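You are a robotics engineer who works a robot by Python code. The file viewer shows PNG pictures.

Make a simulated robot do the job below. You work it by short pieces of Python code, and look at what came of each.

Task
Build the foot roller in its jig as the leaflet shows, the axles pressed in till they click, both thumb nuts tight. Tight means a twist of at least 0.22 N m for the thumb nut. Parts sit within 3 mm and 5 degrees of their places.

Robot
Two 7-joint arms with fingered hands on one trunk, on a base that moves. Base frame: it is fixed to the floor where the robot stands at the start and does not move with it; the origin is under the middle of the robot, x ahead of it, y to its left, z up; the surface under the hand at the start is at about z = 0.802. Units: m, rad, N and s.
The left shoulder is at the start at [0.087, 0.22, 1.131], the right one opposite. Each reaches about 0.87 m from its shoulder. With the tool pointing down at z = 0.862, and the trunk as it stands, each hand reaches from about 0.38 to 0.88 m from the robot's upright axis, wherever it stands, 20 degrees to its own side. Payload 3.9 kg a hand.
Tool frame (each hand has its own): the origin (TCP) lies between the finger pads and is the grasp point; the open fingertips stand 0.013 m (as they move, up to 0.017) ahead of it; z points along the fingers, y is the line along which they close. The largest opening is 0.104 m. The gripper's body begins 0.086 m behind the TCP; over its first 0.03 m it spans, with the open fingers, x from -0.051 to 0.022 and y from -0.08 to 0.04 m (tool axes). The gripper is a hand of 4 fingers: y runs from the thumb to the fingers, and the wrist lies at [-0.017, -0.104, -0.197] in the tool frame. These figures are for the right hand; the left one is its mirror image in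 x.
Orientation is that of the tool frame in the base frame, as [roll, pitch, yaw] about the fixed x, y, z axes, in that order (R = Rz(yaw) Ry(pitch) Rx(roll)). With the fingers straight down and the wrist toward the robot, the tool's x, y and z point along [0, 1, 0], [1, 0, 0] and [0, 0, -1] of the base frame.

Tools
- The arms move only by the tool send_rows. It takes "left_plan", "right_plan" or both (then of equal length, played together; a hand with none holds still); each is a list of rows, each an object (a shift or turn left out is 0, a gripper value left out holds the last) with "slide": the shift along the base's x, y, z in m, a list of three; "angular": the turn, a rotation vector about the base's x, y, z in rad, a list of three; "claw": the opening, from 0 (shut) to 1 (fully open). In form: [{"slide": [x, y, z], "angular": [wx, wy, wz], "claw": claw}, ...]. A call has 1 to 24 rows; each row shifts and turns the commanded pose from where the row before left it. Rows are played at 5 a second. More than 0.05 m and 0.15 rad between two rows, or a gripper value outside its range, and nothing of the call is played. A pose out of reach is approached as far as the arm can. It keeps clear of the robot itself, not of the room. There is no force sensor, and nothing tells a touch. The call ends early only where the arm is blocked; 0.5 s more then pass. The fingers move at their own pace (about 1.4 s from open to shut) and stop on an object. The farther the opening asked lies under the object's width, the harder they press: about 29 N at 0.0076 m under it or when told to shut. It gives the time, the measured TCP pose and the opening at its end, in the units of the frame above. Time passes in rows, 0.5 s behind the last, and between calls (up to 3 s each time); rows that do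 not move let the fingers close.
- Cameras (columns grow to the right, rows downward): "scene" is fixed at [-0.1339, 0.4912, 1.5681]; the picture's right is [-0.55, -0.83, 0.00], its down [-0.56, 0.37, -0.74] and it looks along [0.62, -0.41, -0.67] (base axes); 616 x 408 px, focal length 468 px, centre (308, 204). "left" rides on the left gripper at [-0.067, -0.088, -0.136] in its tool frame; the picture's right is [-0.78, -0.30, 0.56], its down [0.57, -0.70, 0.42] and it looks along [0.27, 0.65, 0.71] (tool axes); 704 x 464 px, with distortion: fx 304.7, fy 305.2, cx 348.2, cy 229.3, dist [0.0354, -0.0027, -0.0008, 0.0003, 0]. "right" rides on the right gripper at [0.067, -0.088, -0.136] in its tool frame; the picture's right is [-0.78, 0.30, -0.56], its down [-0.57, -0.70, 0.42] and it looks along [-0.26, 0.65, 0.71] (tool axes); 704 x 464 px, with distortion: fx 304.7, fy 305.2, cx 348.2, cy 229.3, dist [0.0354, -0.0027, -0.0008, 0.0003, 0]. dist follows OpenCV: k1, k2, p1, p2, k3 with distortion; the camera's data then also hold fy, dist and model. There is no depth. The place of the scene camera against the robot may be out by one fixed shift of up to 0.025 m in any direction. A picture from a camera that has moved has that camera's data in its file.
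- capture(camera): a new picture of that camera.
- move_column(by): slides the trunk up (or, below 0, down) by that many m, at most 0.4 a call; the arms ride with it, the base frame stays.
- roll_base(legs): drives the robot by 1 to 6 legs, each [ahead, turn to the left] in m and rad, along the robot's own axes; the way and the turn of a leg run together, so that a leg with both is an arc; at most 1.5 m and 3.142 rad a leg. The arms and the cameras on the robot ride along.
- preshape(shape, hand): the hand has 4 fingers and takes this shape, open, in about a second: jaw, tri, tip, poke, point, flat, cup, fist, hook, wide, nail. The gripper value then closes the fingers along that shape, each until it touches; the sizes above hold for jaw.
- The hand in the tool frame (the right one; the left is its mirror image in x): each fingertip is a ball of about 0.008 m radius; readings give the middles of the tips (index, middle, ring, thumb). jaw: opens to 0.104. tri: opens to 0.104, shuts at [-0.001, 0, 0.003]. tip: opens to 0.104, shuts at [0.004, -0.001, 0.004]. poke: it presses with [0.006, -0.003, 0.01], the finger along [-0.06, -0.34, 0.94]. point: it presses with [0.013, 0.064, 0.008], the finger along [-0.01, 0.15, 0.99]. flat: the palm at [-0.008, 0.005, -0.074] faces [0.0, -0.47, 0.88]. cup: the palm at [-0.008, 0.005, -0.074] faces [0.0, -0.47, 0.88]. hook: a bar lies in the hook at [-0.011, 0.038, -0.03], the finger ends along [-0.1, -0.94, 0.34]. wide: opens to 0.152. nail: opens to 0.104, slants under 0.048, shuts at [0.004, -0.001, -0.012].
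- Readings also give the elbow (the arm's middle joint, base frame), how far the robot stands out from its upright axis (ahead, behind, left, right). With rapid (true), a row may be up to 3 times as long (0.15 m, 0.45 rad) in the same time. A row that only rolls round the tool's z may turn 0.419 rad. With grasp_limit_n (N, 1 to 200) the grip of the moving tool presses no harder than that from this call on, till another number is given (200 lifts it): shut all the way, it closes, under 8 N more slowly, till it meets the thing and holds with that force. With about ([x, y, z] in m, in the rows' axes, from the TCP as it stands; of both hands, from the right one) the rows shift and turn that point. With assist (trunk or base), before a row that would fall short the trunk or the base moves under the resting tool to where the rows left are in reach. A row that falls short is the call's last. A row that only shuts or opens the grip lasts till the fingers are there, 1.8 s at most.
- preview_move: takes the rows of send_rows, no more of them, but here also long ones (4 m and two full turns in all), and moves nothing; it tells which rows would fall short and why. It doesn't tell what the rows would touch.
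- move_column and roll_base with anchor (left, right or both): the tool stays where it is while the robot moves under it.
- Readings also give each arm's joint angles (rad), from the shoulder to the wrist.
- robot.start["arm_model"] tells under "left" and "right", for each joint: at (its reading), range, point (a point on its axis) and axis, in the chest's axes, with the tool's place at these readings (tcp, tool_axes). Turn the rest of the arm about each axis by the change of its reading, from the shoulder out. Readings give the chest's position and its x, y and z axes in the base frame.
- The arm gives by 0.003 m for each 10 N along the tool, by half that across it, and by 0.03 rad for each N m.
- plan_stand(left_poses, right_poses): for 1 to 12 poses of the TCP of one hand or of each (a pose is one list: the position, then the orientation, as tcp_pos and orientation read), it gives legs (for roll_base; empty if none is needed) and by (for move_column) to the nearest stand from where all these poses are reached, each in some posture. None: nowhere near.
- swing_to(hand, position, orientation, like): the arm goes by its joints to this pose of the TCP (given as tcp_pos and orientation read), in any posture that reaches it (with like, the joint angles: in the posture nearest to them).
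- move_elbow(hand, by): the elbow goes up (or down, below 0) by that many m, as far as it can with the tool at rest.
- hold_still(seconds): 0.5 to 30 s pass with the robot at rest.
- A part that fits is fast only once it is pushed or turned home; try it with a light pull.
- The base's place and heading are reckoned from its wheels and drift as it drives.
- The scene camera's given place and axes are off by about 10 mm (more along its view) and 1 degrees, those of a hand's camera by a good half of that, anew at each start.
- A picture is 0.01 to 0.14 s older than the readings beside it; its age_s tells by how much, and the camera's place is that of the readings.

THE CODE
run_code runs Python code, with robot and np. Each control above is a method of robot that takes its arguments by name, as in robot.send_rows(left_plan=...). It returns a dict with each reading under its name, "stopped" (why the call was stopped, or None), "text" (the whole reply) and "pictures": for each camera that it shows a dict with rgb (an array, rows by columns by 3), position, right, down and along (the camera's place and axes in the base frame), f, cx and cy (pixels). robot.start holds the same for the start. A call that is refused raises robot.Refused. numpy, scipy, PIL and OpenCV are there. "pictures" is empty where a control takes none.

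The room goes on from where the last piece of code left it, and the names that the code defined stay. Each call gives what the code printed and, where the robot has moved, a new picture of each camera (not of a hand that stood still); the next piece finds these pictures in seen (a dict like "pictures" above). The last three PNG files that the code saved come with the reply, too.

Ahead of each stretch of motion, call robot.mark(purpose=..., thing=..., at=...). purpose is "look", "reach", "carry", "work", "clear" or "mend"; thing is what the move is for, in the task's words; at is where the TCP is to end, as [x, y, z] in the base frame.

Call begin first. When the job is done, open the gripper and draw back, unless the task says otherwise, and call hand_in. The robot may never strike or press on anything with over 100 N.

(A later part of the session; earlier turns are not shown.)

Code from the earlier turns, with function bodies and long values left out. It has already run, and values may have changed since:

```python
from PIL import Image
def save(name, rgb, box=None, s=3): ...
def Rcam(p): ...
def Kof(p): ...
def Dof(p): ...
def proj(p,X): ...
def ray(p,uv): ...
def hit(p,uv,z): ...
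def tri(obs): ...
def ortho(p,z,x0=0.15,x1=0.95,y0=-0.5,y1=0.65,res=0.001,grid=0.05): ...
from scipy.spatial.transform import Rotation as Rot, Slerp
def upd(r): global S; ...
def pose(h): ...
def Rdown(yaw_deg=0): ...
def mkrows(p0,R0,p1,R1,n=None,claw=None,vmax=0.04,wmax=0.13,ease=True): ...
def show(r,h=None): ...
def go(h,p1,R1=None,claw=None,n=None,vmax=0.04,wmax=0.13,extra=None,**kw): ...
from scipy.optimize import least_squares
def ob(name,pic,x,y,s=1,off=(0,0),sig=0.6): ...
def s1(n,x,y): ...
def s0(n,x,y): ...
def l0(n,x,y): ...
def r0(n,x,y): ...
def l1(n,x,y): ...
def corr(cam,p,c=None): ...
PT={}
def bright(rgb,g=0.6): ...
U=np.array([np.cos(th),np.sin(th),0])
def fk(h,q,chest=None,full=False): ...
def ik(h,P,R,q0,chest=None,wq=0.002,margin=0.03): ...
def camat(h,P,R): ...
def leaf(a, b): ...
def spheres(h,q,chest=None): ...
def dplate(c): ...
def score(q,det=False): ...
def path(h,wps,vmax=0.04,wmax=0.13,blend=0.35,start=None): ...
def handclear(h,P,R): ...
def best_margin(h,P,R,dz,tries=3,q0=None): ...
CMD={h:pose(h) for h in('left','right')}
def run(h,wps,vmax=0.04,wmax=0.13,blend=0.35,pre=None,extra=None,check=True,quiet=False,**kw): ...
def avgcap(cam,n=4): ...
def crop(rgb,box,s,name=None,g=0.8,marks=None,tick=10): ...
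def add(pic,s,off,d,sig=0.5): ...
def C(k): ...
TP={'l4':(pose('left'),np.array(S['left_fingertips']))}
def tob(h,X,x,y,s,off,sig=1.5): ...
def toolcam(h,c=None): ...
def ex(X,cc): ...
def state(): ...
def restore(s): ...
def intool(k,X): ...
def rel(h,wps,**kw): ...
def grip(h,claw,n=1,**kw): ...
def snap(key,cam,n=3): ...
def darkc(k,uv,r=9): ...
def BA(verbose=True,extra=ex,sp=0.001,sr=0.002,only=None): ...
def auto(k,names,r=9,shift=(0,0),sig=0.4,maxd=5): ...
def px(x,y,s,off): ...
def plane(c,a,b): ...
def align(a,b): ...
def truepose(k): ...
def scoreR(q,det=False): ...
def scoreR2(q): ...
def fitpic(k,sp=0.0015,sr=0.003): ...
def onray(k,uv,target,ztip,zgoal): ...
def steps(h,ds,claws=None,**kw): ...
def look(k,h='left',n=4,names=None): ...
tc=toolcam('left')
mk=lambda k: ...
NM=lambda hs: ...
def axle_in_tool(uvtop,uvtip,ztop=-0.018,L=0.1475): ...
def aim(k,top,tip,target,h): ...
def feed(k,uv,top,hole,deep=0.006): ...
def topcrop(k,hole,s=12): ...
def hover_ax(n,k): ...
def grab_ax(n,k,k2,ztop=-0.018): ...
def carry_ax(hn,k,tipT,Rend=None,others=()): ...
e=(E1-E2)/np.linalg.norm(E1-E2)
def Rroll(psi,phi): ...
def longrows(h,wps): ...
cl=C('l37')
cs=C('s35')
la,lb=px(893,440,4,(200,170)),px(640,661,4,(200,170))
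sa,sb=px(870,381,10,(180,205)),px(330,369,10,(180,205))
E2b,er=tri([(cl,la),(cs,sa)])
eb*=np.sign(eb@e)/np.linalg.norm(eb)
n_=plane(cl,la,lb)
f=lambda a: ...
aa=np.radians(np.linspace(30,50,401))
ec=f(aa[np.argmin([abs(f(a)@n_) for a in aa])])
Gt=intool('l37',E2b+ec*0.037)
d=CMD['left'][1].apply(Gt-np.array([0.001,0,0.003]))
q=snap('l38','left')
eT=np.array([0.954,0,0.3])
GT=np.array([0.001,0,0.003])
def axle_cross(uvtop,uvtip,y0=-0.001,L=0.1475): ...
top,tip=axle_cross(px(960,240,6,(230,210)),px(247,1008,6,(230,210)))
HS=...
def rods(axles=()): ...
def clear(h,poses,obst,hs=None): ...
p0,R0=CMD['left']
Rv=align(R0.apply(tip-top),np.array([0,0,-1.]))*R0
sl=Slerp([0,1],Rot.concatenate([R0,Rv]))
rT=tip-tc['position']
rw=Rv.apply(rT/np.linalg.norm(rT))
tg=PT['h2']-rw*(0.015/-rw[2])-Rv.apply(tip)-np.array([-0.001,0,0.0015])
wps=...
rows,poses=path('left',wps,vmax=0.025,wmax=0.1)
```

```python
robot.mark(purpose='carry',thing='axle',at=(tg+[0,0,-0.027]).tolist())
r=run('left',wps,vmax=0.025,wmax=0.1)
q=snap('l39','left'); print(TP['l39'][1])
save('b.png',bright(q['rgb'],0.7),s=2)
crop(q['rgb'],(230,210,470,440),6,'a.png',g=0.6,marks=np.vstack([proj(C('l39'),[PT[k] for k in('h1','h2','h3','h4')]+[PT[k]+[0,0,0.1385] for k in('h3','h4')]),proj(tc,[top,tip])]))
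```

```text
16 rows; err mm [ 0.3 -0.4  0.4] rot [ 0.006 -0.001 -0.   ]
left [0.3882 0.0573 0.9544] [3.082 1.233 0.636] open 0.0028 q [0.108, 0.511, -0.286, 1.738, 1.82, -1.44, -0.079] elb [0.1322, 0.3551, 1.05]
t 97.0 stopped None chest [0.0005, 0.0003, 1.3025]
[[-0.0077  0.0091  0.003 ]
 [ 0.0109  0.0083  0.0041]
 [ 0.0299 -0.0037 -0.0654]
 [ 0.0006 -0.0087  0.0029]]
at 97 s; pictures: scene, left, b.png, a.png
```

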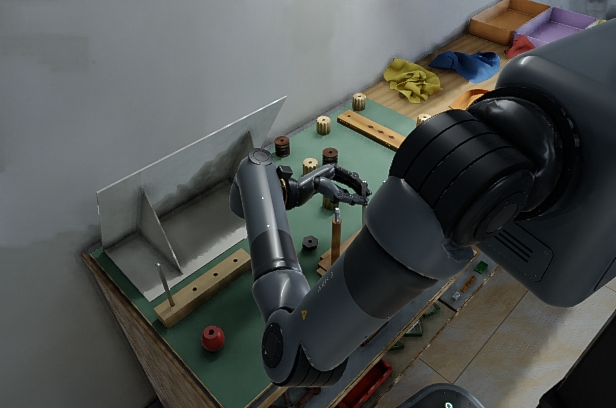

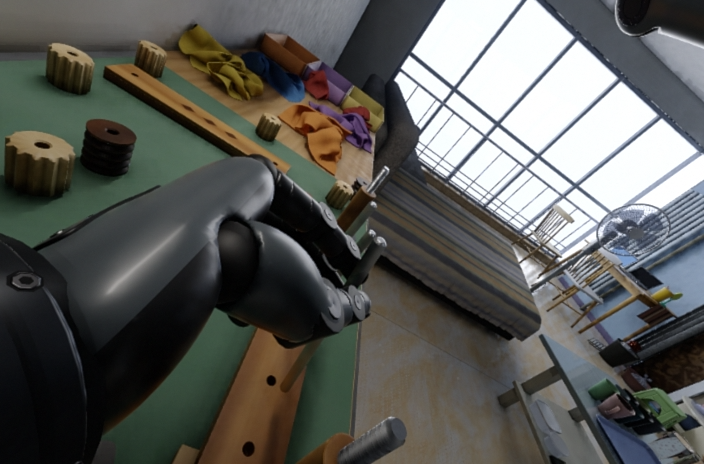

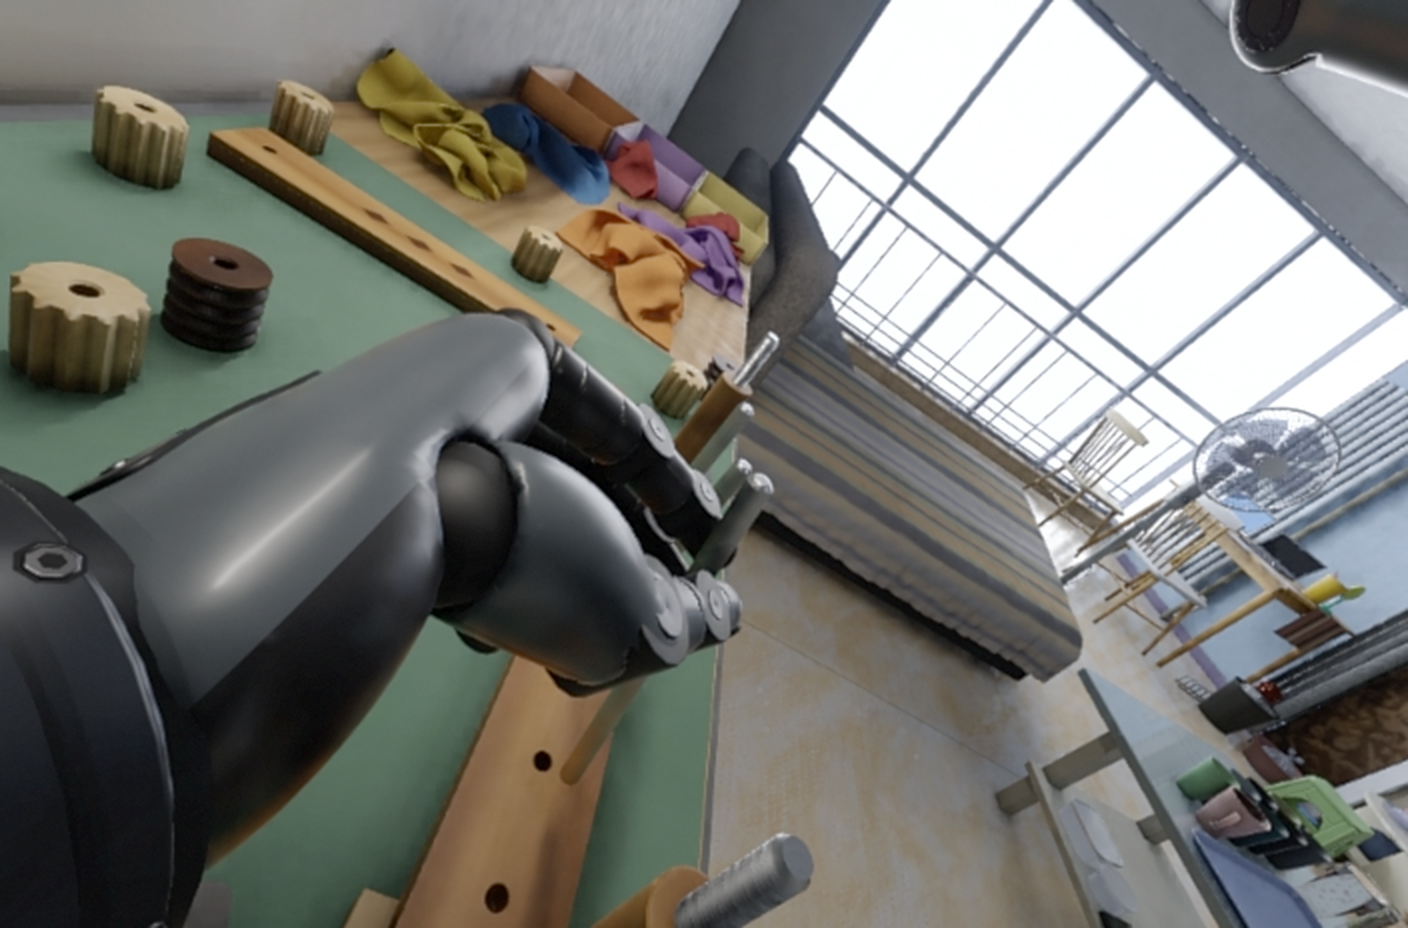

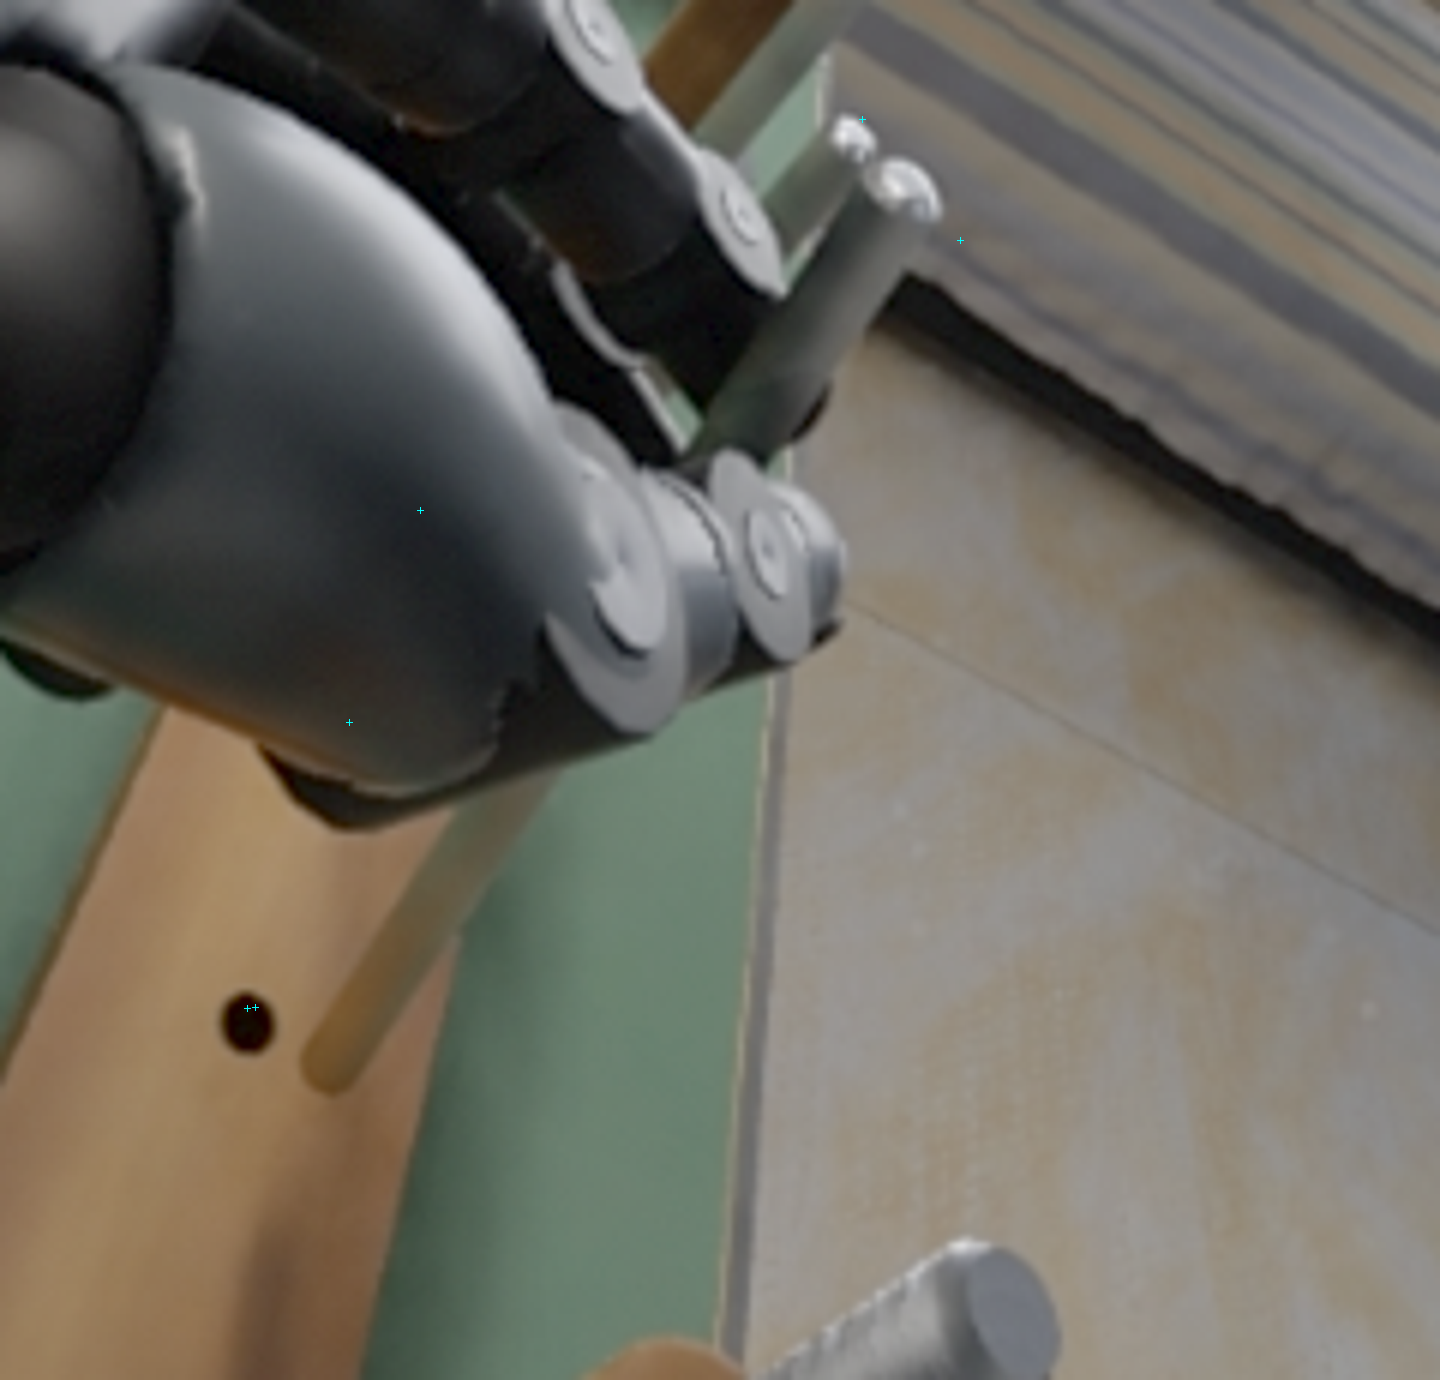

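```python
auto('l39',['h2'],8,(-1,2)); auto('l39',['h1'],10,(-1,2),maxd=7); auto('l39',['lC','dD'],10,(-1,1),0.7,maxd=7); auto('l39',['lB','railF'],6,(-1,1),0.7,maxd=7)
add('l39',6,(230,210),dict(studL=(1016,1320)),1.0); add('l39',2,(0,0),dict(studR=(773,338)),1.0)
fitpic('l39'); P,R=truepose('l39'); print(P-CMD['left'][0])
top,tip=axle_cross(px(905,192,6,(230,210)),px(330,1067,6,(230,210)),y0=0.0); print(top,tip,(tip-top)/0.1475,P+R.apply(tip),P+R.apply(top))
Pn,Rn=aim('l39',top,tip,PT['h2'],0.007)
rows,poses=path('left',[(Pn,Rn)],vmax=0.01,wmax=0.06); print(len(rows),clear('left',poses+[(Pn+[0,0,-0.022],Rn)],rods(['h3','h4'])))
```

```text
h2 [270.9 380.2] [-0.3  0.8] 80
h1 [248.1 448.6] [-0.8  2. ] 146
lC [ 42.3 144.9] [ 0.4 -0. ] 83
dD [112.8 131.6] [ 1.  -0.2] 51
lB [72.2 53.6] [ 0.8 -0.7] 23
railF [134.5  74.4] [ 0.6 -0.5] 16
fit l39 [-0.4 -1.7  0.9  1.5  1.5 -4.3] res [ 0.3  0.3  0.3  0.  -0.5 -0.1 -0.5  0.   0.  -0.1  0.4 -0.1 -1.7 -0.7  1.1 -0.2]
[ 0.0008 -0.0016  0.002 ]
[-0.0347  0.0044 -0.015 ] [ 0.0986 -0.0121  0.0459] [ 0.9037 -0.1123  0.4131] [0.3738 0.0565 0.8477] [0.3933 0.0552 0.9939]
tilt 7.6 move [-0.0049 -0.0035 -0.009 ]
4 {'plate': (0.074, 19), 'wall': (0.234, 19), 'table': (0.088, 13), 'postL': (0.013, 5), 'studL': (0.019, 5), 'postR': (0.117, 0), 'studR': (0.123, 0), 'h3': (0.03, 0), 'h4': (0.078, 0)}
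at 97 s; pictures: none, as the robot has not moved
```

```python
def aim(k,top,tip,target,h,yaw=0):
    Pt,Rt=truepose(k); Pc,Rc=CMD['left']
    dR=Rot.from_euler('z',yaw,degrees=True)*align(Rt.apply(tip-top),np.array([0,0,-1.])); rT=tip-tc['position']; rw=(dR*Rt).apply(rT/np.linalg.norm(rT))
    goal=target-rw*(h/-rw[2]); Pn=goal-(dR*Rt).apply(tip)-(Pt-Pc); print('tilt',np.degrees(dR.magnitude()).round(1),'move',Pn-Pc)
    return Pn,dR*Rc
Pn,Rn=aim('l39',top,tip,PT['h2'],0.007,-6)
print(clear('left',[(Pn,Rn),(Pn+[0,0,-0.022],Rn)],rods(['h3','h4'])))
r=run('left',[(Pn,Rn)],vmax=0.01,wmax=0.06)
NMX=[(['h1'],11,0.4),(['lC','dD'],10,0.7),(['lB','railF'],6,0.7)]
q=look('l40',names=NMX)
u=proj(tc,tip)[0]; B=(int(u[0])-22,int(u[1])-25); print(B)
im1=crop(q['rgb'],(B[0],B[1],B[0]+44,B[1]+44),20,g=0.9,marks=np.vstack([proj(C('l40'),[PT['h2']]),u]))
im2=crop(q['rgb'],(356,220,400,264),20,g=0.7,marks=proj(tc,top))
Image.fromarray(np.hstack([im1,im2])).save('a.png')
print((proj(C('l40'),[PT['h2']])-B+.5)*20,(u-B+.5)*20)
```

```text
tilt 9.7 move [-0.0044 -0.0036 -0.009 ]
{'plate': (0.068, 19), 'wall': (0.227, 19), 'table': (0.088, 13), 'postL': (0.022, 4), 'studL': (0.027, 4), 'postR': (0.116, 6), 'studR': (0.121, 6), 'h3': (0.03, 0), 'h4': (0.077, 6)}
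4 rows; err mm [0.5 0.2 0.2] rot [ 0.002 -0.004  0.002]
left [0.384  0.0543 0.9452] [2.873 1.123 0.339] open 0.0028 q [0.143, 0.496, -0.312, 1.707, 1.81, -1.489, -0.234] elb [0.1434, 0.3527, 1.0518]
t 98.3 stopped None chest [0.0004, 0.0003, 1.3025]
fit l40 [-0.3  0.3  0.2 -1.3  0.9 -0.5] res [-0.3 -0.2  0.1  0.3  0.2 -0. ]
true-cmd mm [-0.6 -0.   1. ] rot [ 0.0009 -0.0042  0.0019] true [0.3829 0.0541 0.946 ] tips [[-0.0077, 0.0091, 0.003], [0.0109, 0.0083, 0.0041], [0.0299, -0.0037, -0.0654], [0.0006, -0.0087, 0.0029]]
(262, 362)
[[469.1365 460.7344]] [461.6667 518.3333]
at 98 s; pictures: scene, left, a.png
```

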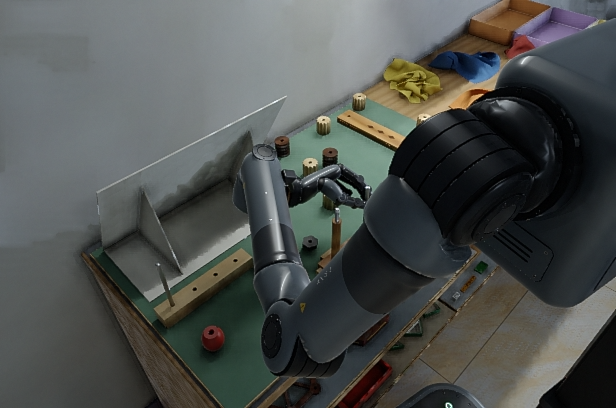

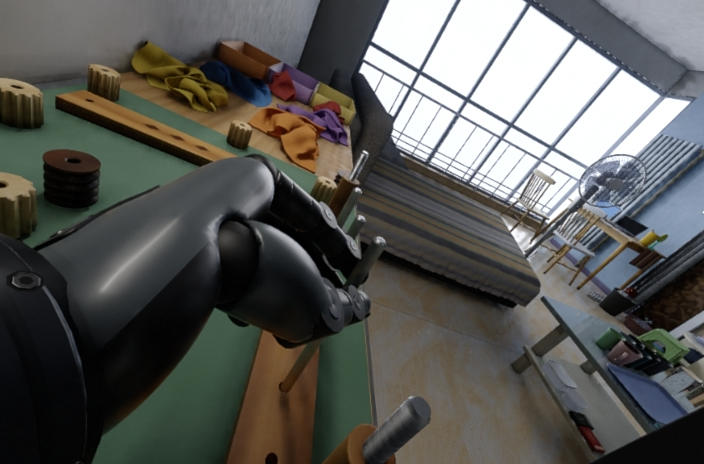

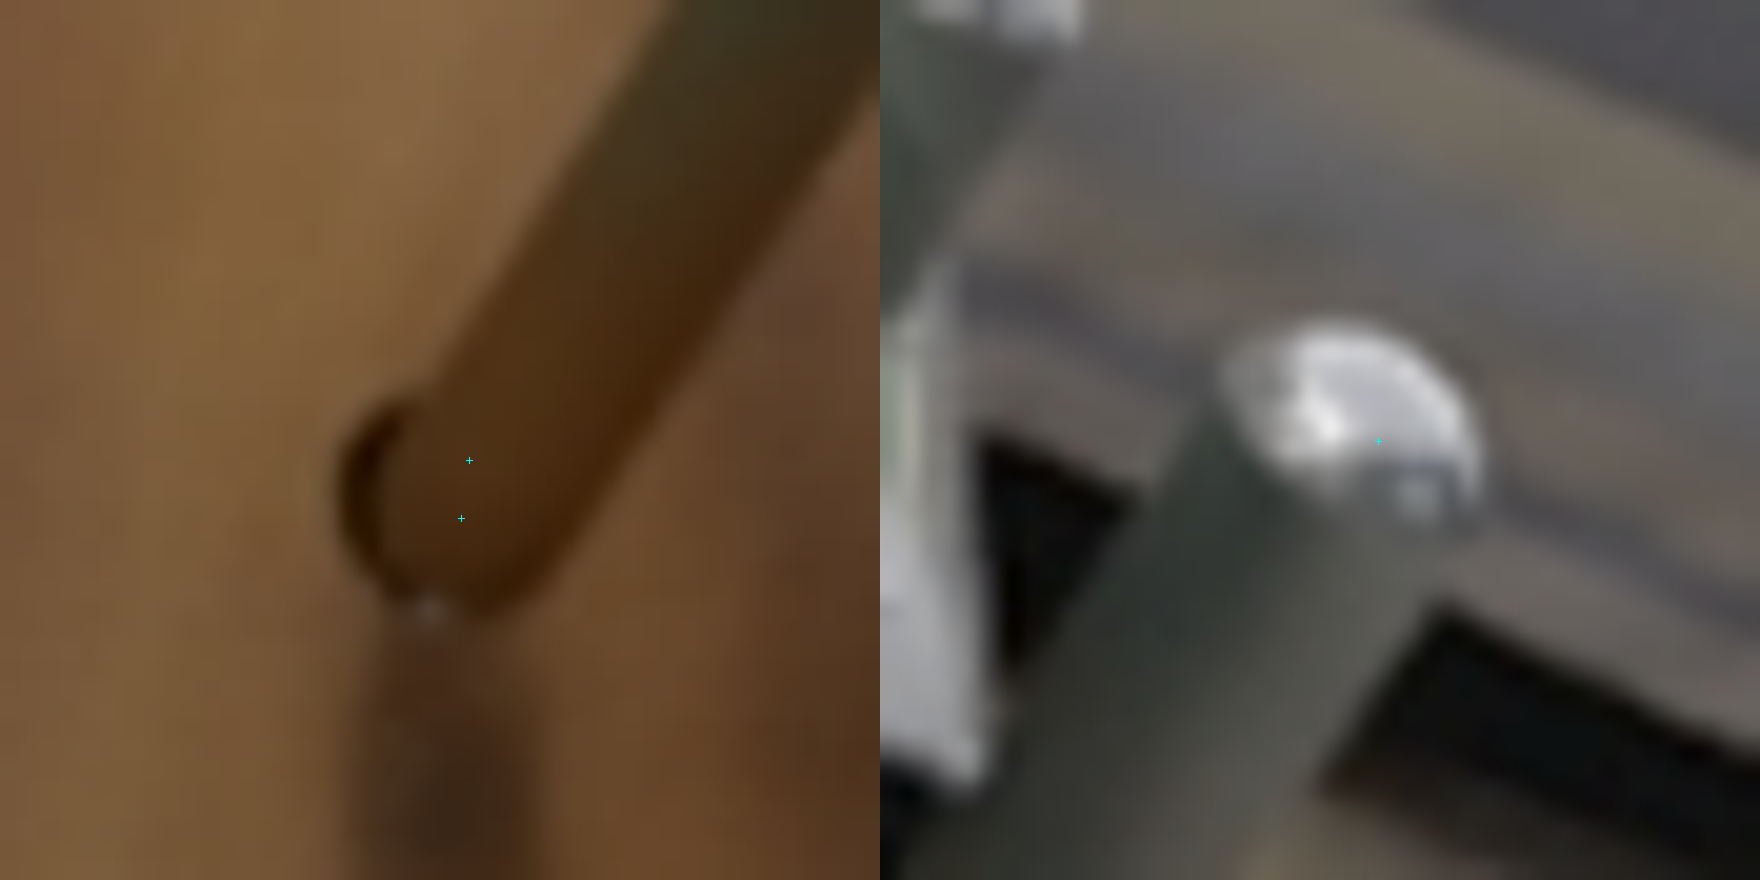

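```python
add('l40',20,B,dict(h2=(427,500)),0.25); add('l40',1,(0,0),dict(h1=(271,460)),1.0); fitpic('l40')
top,tip=axle_cross(px(1352-880,428,20,(356,220)),px(470,524,20,B),y0=0.0); print(top,tip)
def feed2(k,uv,tip,hole,deep=0.005):
    Pt,Rt=truepose(k); zt=(Pt+Rt.apply(tip))[2]; print('tip above hole',zt-hole[2])
    d1,dv=onray(k,uv,hole,zt,hole[2]+0.004); d2,_=onray(k,uv,hole,zt,hole[2]-0.001)
    robot.mark(purpose='work',thing='axle',at=(CMD['left'][0]+d2+[0,0,-deep]).tolist())
    return steps('left',[d1,(d2-d1)/2,(d2-d1)/2,[0,0,-deep/2],[0,0,-deep/2]])
r=feed2('l40',px(470,524,20,B),tip,PT['h2'])
q=look('l41',names=NMX)
crop(q['rgb'],(230,130,470,464),4,'a.png',g=0.7,marks=proj(C('l41'),[PT['h2']+[0,0,z] for z in(0,0.03,0.06,0.1385)]+[PT[k]+[0,0,0.1385] for k in('h3','h4')]+[PT['studL'],PT['studR']]))
```

```text
fit l40 [ 0.7 -0.7  0.6  0.4  0.4 -5. ] res [-1.   0.1  0.1  0.3  0.3  0.1  0.1 -0.  -0.6 -0.4]
[-0.0345  0.0046 -0.016 ] [ 0.0983 -0.0125  0.046 ]
tip above hole 0.0074044090472084045
err mm [-0.6 -0.6  6.2] rot [-0.004 -0.004 -0.001] pos [0.3837 0.0478 0.9378] open 0.0028 None 99.6
fit l41 [ 0.3  0.3  0.4 -0.5  1.2 -0.3] res [ 0.  -0.  -0.   0.2  0.1 -0.1]
true-cmd mm [-0.5 -1.2  6.2] rot [-0.0042 -0.0063  0.001 ] true [0.3838 0.0473 0.9377] tips [[-0.0077, 0.0091, 0.003], [0.011, 0.0079, 0.0025], [0.0299, -0.0037, -0.0654], [-0.0024, -0.0098, 0.003]]
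at 100 s; pictures: scene, left, a.png
```

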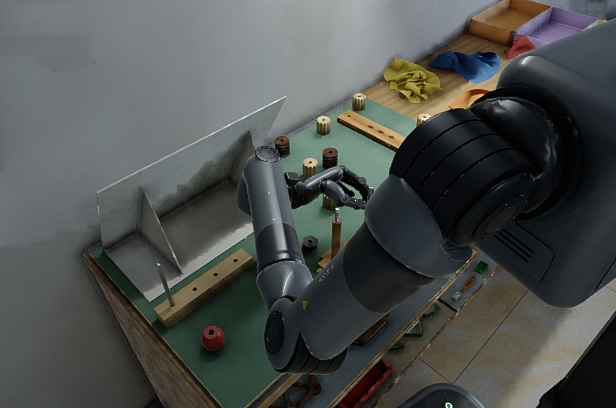

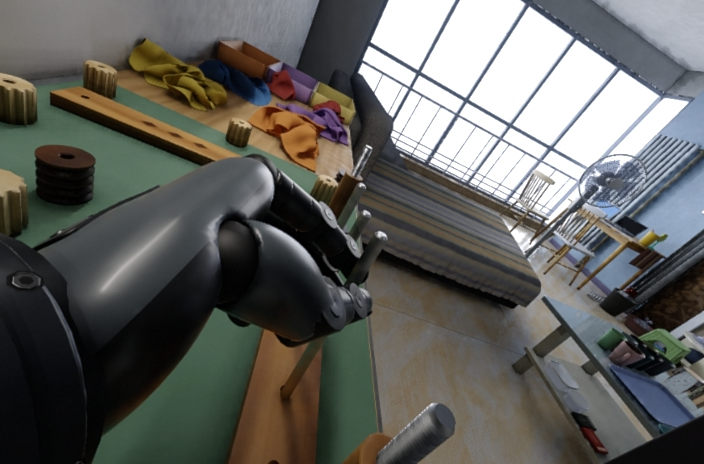

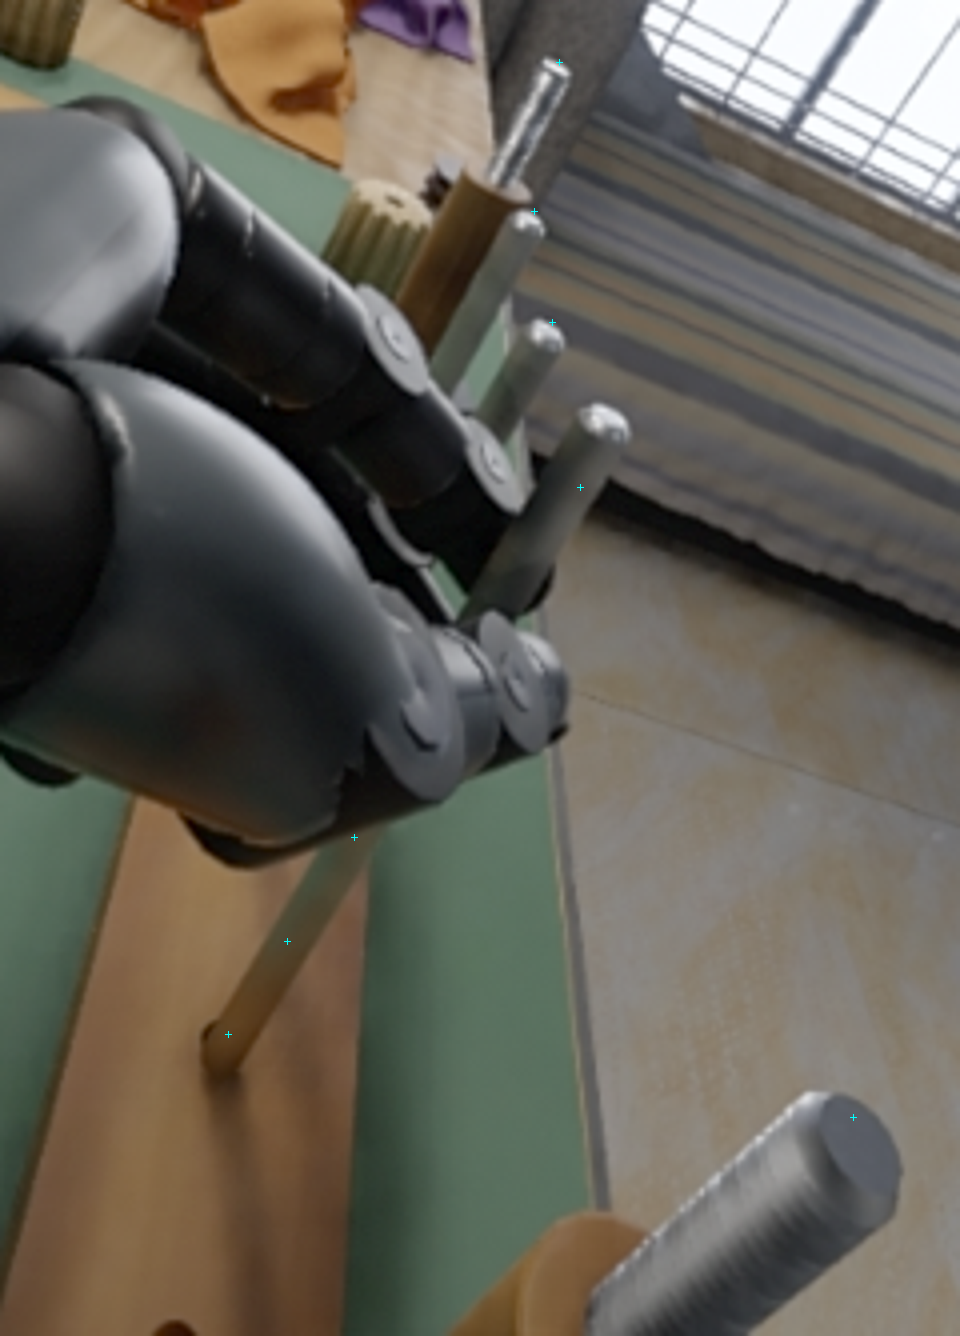

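```python
B=(264,368)
im1=crop(q['rgb'],(B[0],B[1],B[0]+44,B[1]+44),20,g=0.75,marks=proj(C('l41'),[PT['h2']]))
im2=crop(q['rgb'],(356,215,400,259),20,g=0.7)
Image.fromarray(np.hstack([im1,im2])).save('a.png')
```

```text
at 100 s; pictures: a.png
```

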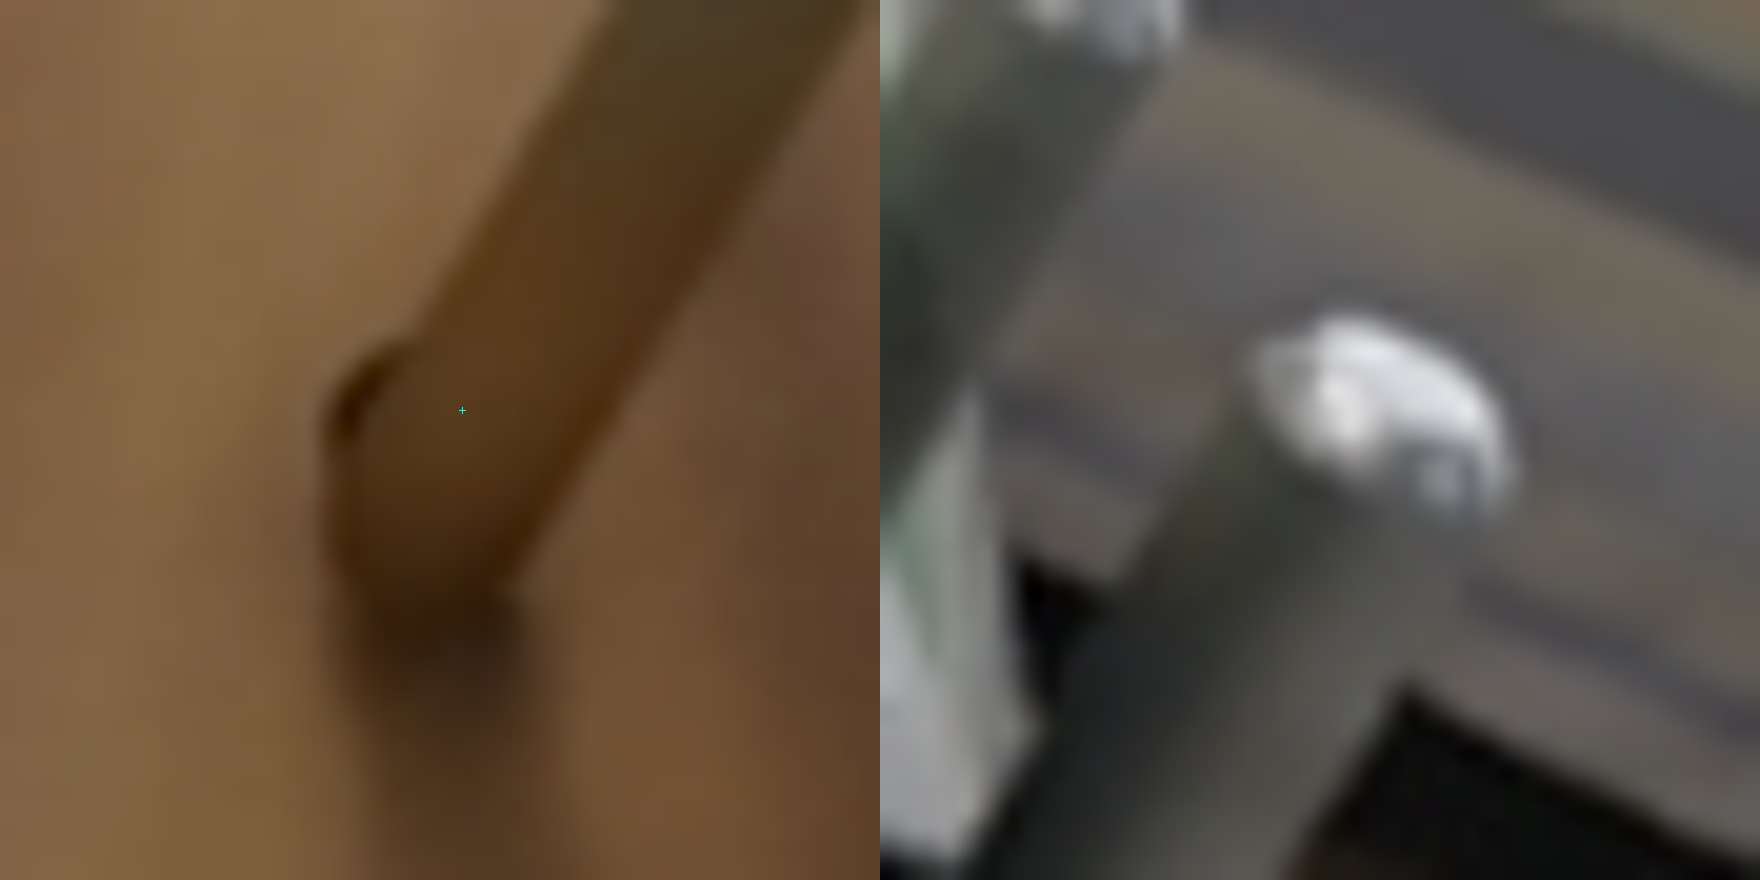

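```python
add('l41',20,B,dict(h2=(418,447)),0.3); fitpic('l41')
T=hit(C('l41'),px(435,510,20,B),PT['h2'][2]+0.0012); print('tip-hole',T-PT['h2'])
robot.mark(purpose='mend',thing='axle',at=(CMD['left'][0]+[0,0,0.009]).tolist())
r=steps('left',[[0,0,0.005],[0,0,0.0045]])
q=look('l42',names=NMX)
B=(264,368)
im1=crop(q['rgb'],(B[0],B[1],B[0]+44,B[1]+44),20,g=0.75,marks=proj(C('l42'),[PT['h2']]))
im2=crop(q['rgb'],(356,215,400,259),20,g=0.7)
Image.fromarray(np.hstack([im1,im2])).save('a.png')
```

```text
fit l41 [ 1.4 -0.7  0.7  0.9  0.5 -4.6] res [-0.7  0.2  0.   0.2  0.2  0.   0.1 -0.1]
tip-hole [-0.0012  0.0027  0.0012]
err mm [0.1 1.2 0. ] rot [ 0.005 -0.003  0.001] pos [0.3844 0.0496 0.9411] open 0.0029 None 100.4
fit l42 [ 0.7  0.1  0.8 -0.4  2.  -0.2] res [ 0.1 -0.1 -0.1  0.3  0.2 -0.1]
true-cmd mm [-0.3  0.1  0.4] rot [ 0.0008 -0.0027  0.0015] true [0.384  0.0485 0.9415] tips [[-0.0077, 0.0091, 0.003], [0.011, 0.0079, 0.0025], [0.0299, -0.0037, -0.0654], [-0.001, -0.0091, 0.0032]]
at 100 s; pictures: scene, left, a.png
```

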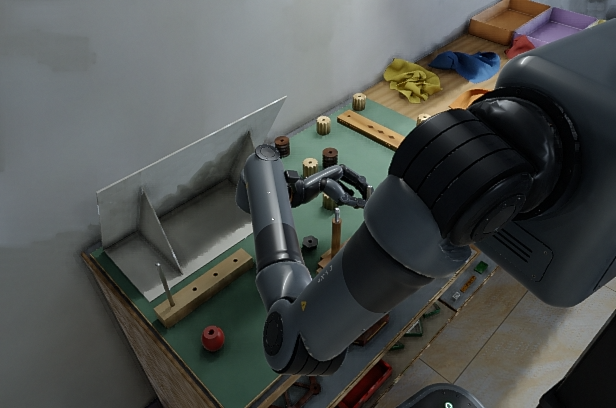

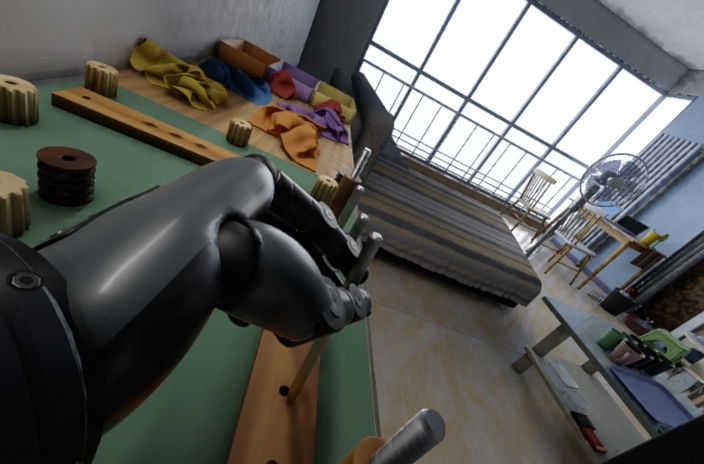

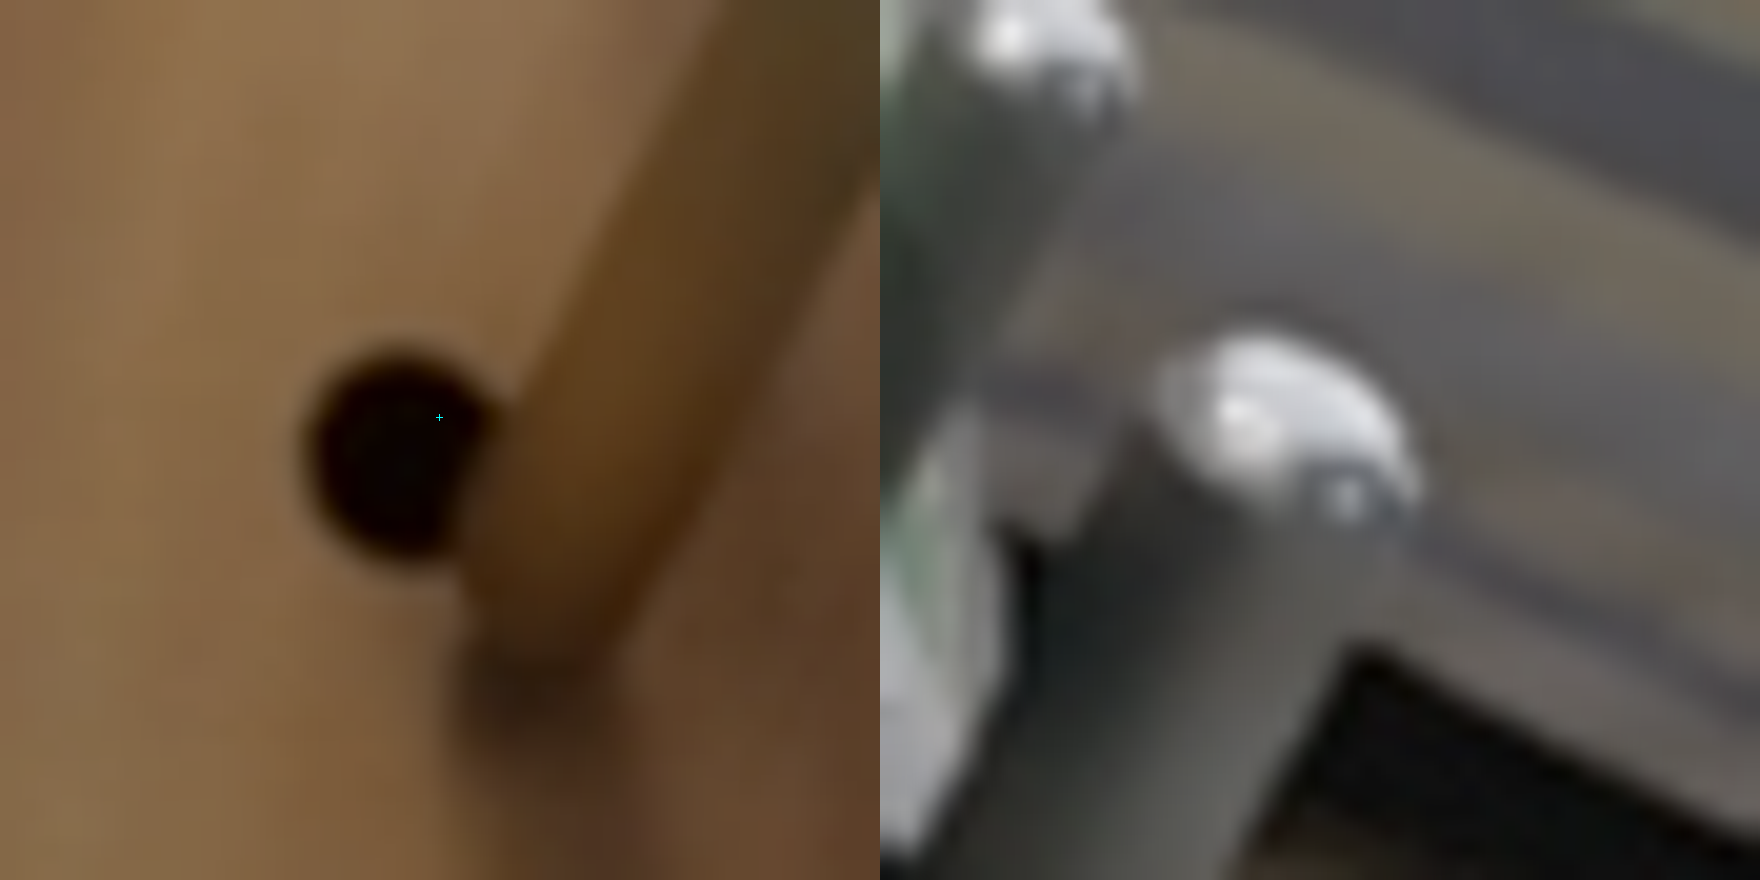

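```python
add('l42',20,B,dict(h2=(405,457)),0.2); fitpic('l42')
top,tip=axle_cross(px(1288-880,432,20,(356,215)),px(548,575,20,B),y0=0.0); P,R=truepose('l42'); print(top,tip,(tip-top)/0.1475,P+R.apply(tip)-PT['h2'])
Pn,Rn=aim('l42',top,tip,PT['h2']+[0,0,0.0005],0.005)
print(clear('left',[(Pn,Rn),(Pn+[0,0,-0.022],Rn)],rods(['h3','h4'])))
r=run('left',[(Pn,Rn)],vmax=0.01,wmax=0.04)
q=look('l43',names=NMX)
B=(268,374)
im1=crop(q['rgb'],(B[0],B[1],B[0]+44,B[1]+44),20,g=0.75,marks=np.vstack([proj(C('l43'),[PT['h2']]),proj(tc,tip)]))
im2=crop(q['rgb'],(356,215,400,259),20,g=0.7,marks=proj(tc,top))
Image.fromarray(np.hstack([im1,im2])).save('a.png')
print((proj(C('l43'),[PT['h2']])-B+.5)*20,(proj(tc,tip)-B+.5)*20)
```

```text
fit l42 [ 1.5 -0.9  1.3  0.9  1.3 -4.1] res [-0.5  0.2 -0.1  0.3  0.3 -0.   0.  -0. ]
[-0.0344  0.0074 -0.0174] [ 0.0953 -0.0196  0.0475] [ 0.8791 -0.1832  0.44  ] [-0.0061  0.0042  0.004 ]
tilt 4.5 move [-0.0007  0.0035  0.0018]
{'plate': (0.073, 19), 'wall': (0.231, 19), 'table': (0.089, 13), 'postL': (0.021, 5), 'studL': (0.026, 5), 'postR': (0.115, 6), 'studR': (0.12, 6), 'h3': (0.028, 0), 'h4': (0.076, 6)}
3 rows; err mm [-1.6  2.6 -0.1] rot [-0.    -0.002  0.001]
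left [0.382  0.0545 0.9428] [2.746 1.072 0.225] open 0.0029 q [0.126, 0.482, -0.3, 1.705, 1.813, -1.48, -0.318] elb [0.1376, 0.3452, 1.0478]
t 101.4 stopped None chest [0.0008, 0.0008, 1.3026]
fit l43 [ 0.1  0.2  0.4 -1.8  1.5 -1. ] res [-0.1 -0.4 -0.2  0.3  0.4  0.3]
true-cmd mm [-0.4  0.4 -1.6] rot [-0.0011 -0.0027  0.0025] true [0.3832 0.0523 0.9413] tips [[-0.0077, 0.0091, 0.003], [0.011, 0.0079, 0.0025], [0.0299, -0.0037, -0.0654], [-0.001, -0.0091, 0.0032]]
[[510.8064 388.2133]] [[468.5 455.5]]
at 101 s; pictures: scene, left, a.png
```

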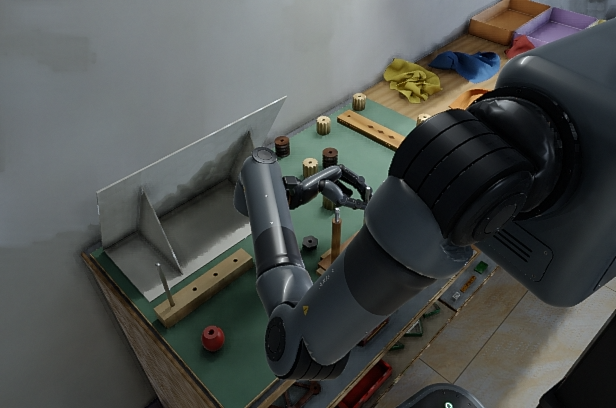

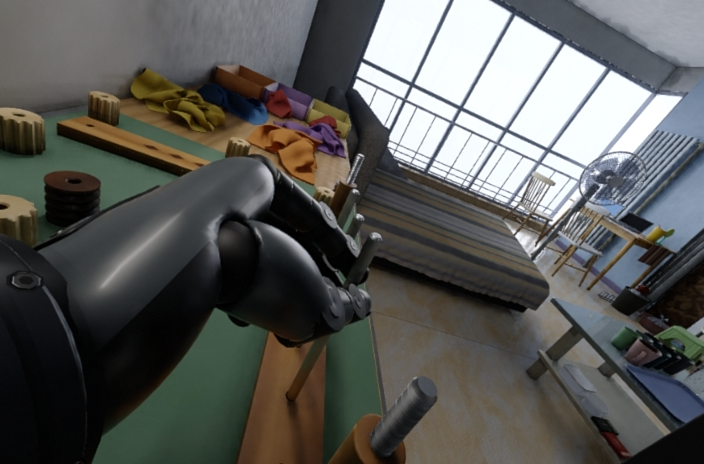

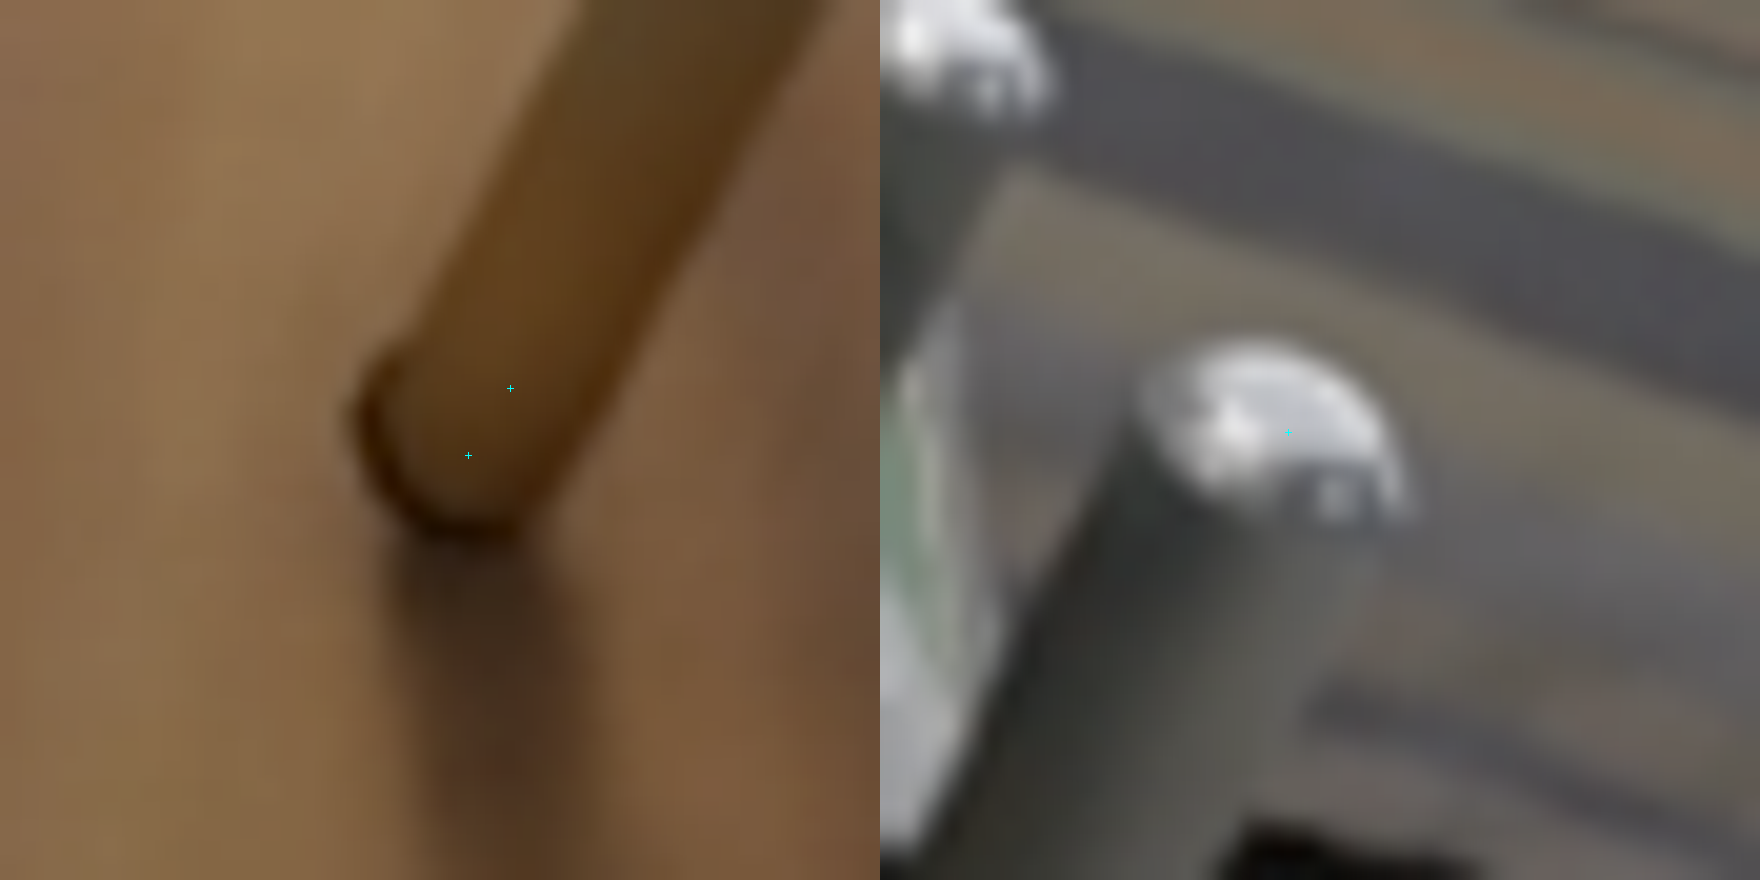

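```python
add('l43',20,B,dict(h2=(455,433)),0.2); fitpic('l43')
top,tip=axle_cross(px(1275-880,440,20,(356,215)),px(482,425,20,B),y0=0.0); P,R=truepose('l43'); print(top,tip,P+R.apply(tip)-PT['h2'])
def feed3(k,uv,tip,hole,deep=0.004,zt=None):
    Pt,Rt=truepose(k); zt=(Pt+Rt.apply(tip))[2] if zt is None else zt; tgt=hole+[0,0,0.0012]
    d1,dv=onray(k,uv,tgt,zt,min(zt,hole[2]+0.0045)); d2,_=onray(k,uv,tgt,zt,hole[2]-0.0005); print(zt-hole[2],d1,d2)
    robot.mark(purpose='work',thing='axle',at=(CMD['left'][0]+d2+[0,0,-deep]).tolist())
    return steps('left',[d1,(d2-d1)/2,(d2-d1)/2,[0,0,-deep/2],[0,0,-deep/2]])
r=feed3('l43',px(482,425,20,B),tip,PT['h2'])
q=look('l44',names=NMX)
im1=crop(q['rgb'],(B[0],B[1],B[0]+44,B[1]+44),20,g=0.75)
im2=crop(q['rgb'],(356,215,400,259),20,g=0.7,marks=proj(tc,top))
Image.fromarray(np.hstack([im1,im2])).save('a.png')
```

```text
fit l43 [ 1.6 -1.1  0.5  0.1  0.6 -6.7] res [-0.9 -0.1 -0.1  0.3  0.5  0.4  0.1 -0. ]
[-0.0342  0.007  -0.018 ] [ 0.0951 -0.0186  0.0483] [-0.0004  0.0023  0.0042]
0.00418994656112337 [ 0.0007 -0.0002  0.    ] [ 0.0003 -0.0034 -0.0047]
err mm [-0.6  1.3  1.8] rot [-0.    -0.002  0.001] pos [0.3833 0.0498 0.936 ] open 0.0028 None 102.6
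fit l44 [ 0.4  0.1  0.3 -0.3  1.2 -0.3] res [ 0.1 -0.1 -0.2  0.3  0.2 -0.1]
true-cmd mm [-0.5  0.8  2. ] rot [-0.0001 -0.002   0.0033] true [0.3833 0.0493 0.9362] tips [[-0.0077, 0.0091, 0.003], [0.011, 0.0079, 0.0025], [0.0299, -0.0037, -0.0654], [0.0, -0.0088, 0.0029]]
at 103 s; pictures: scene, left, a.png
```

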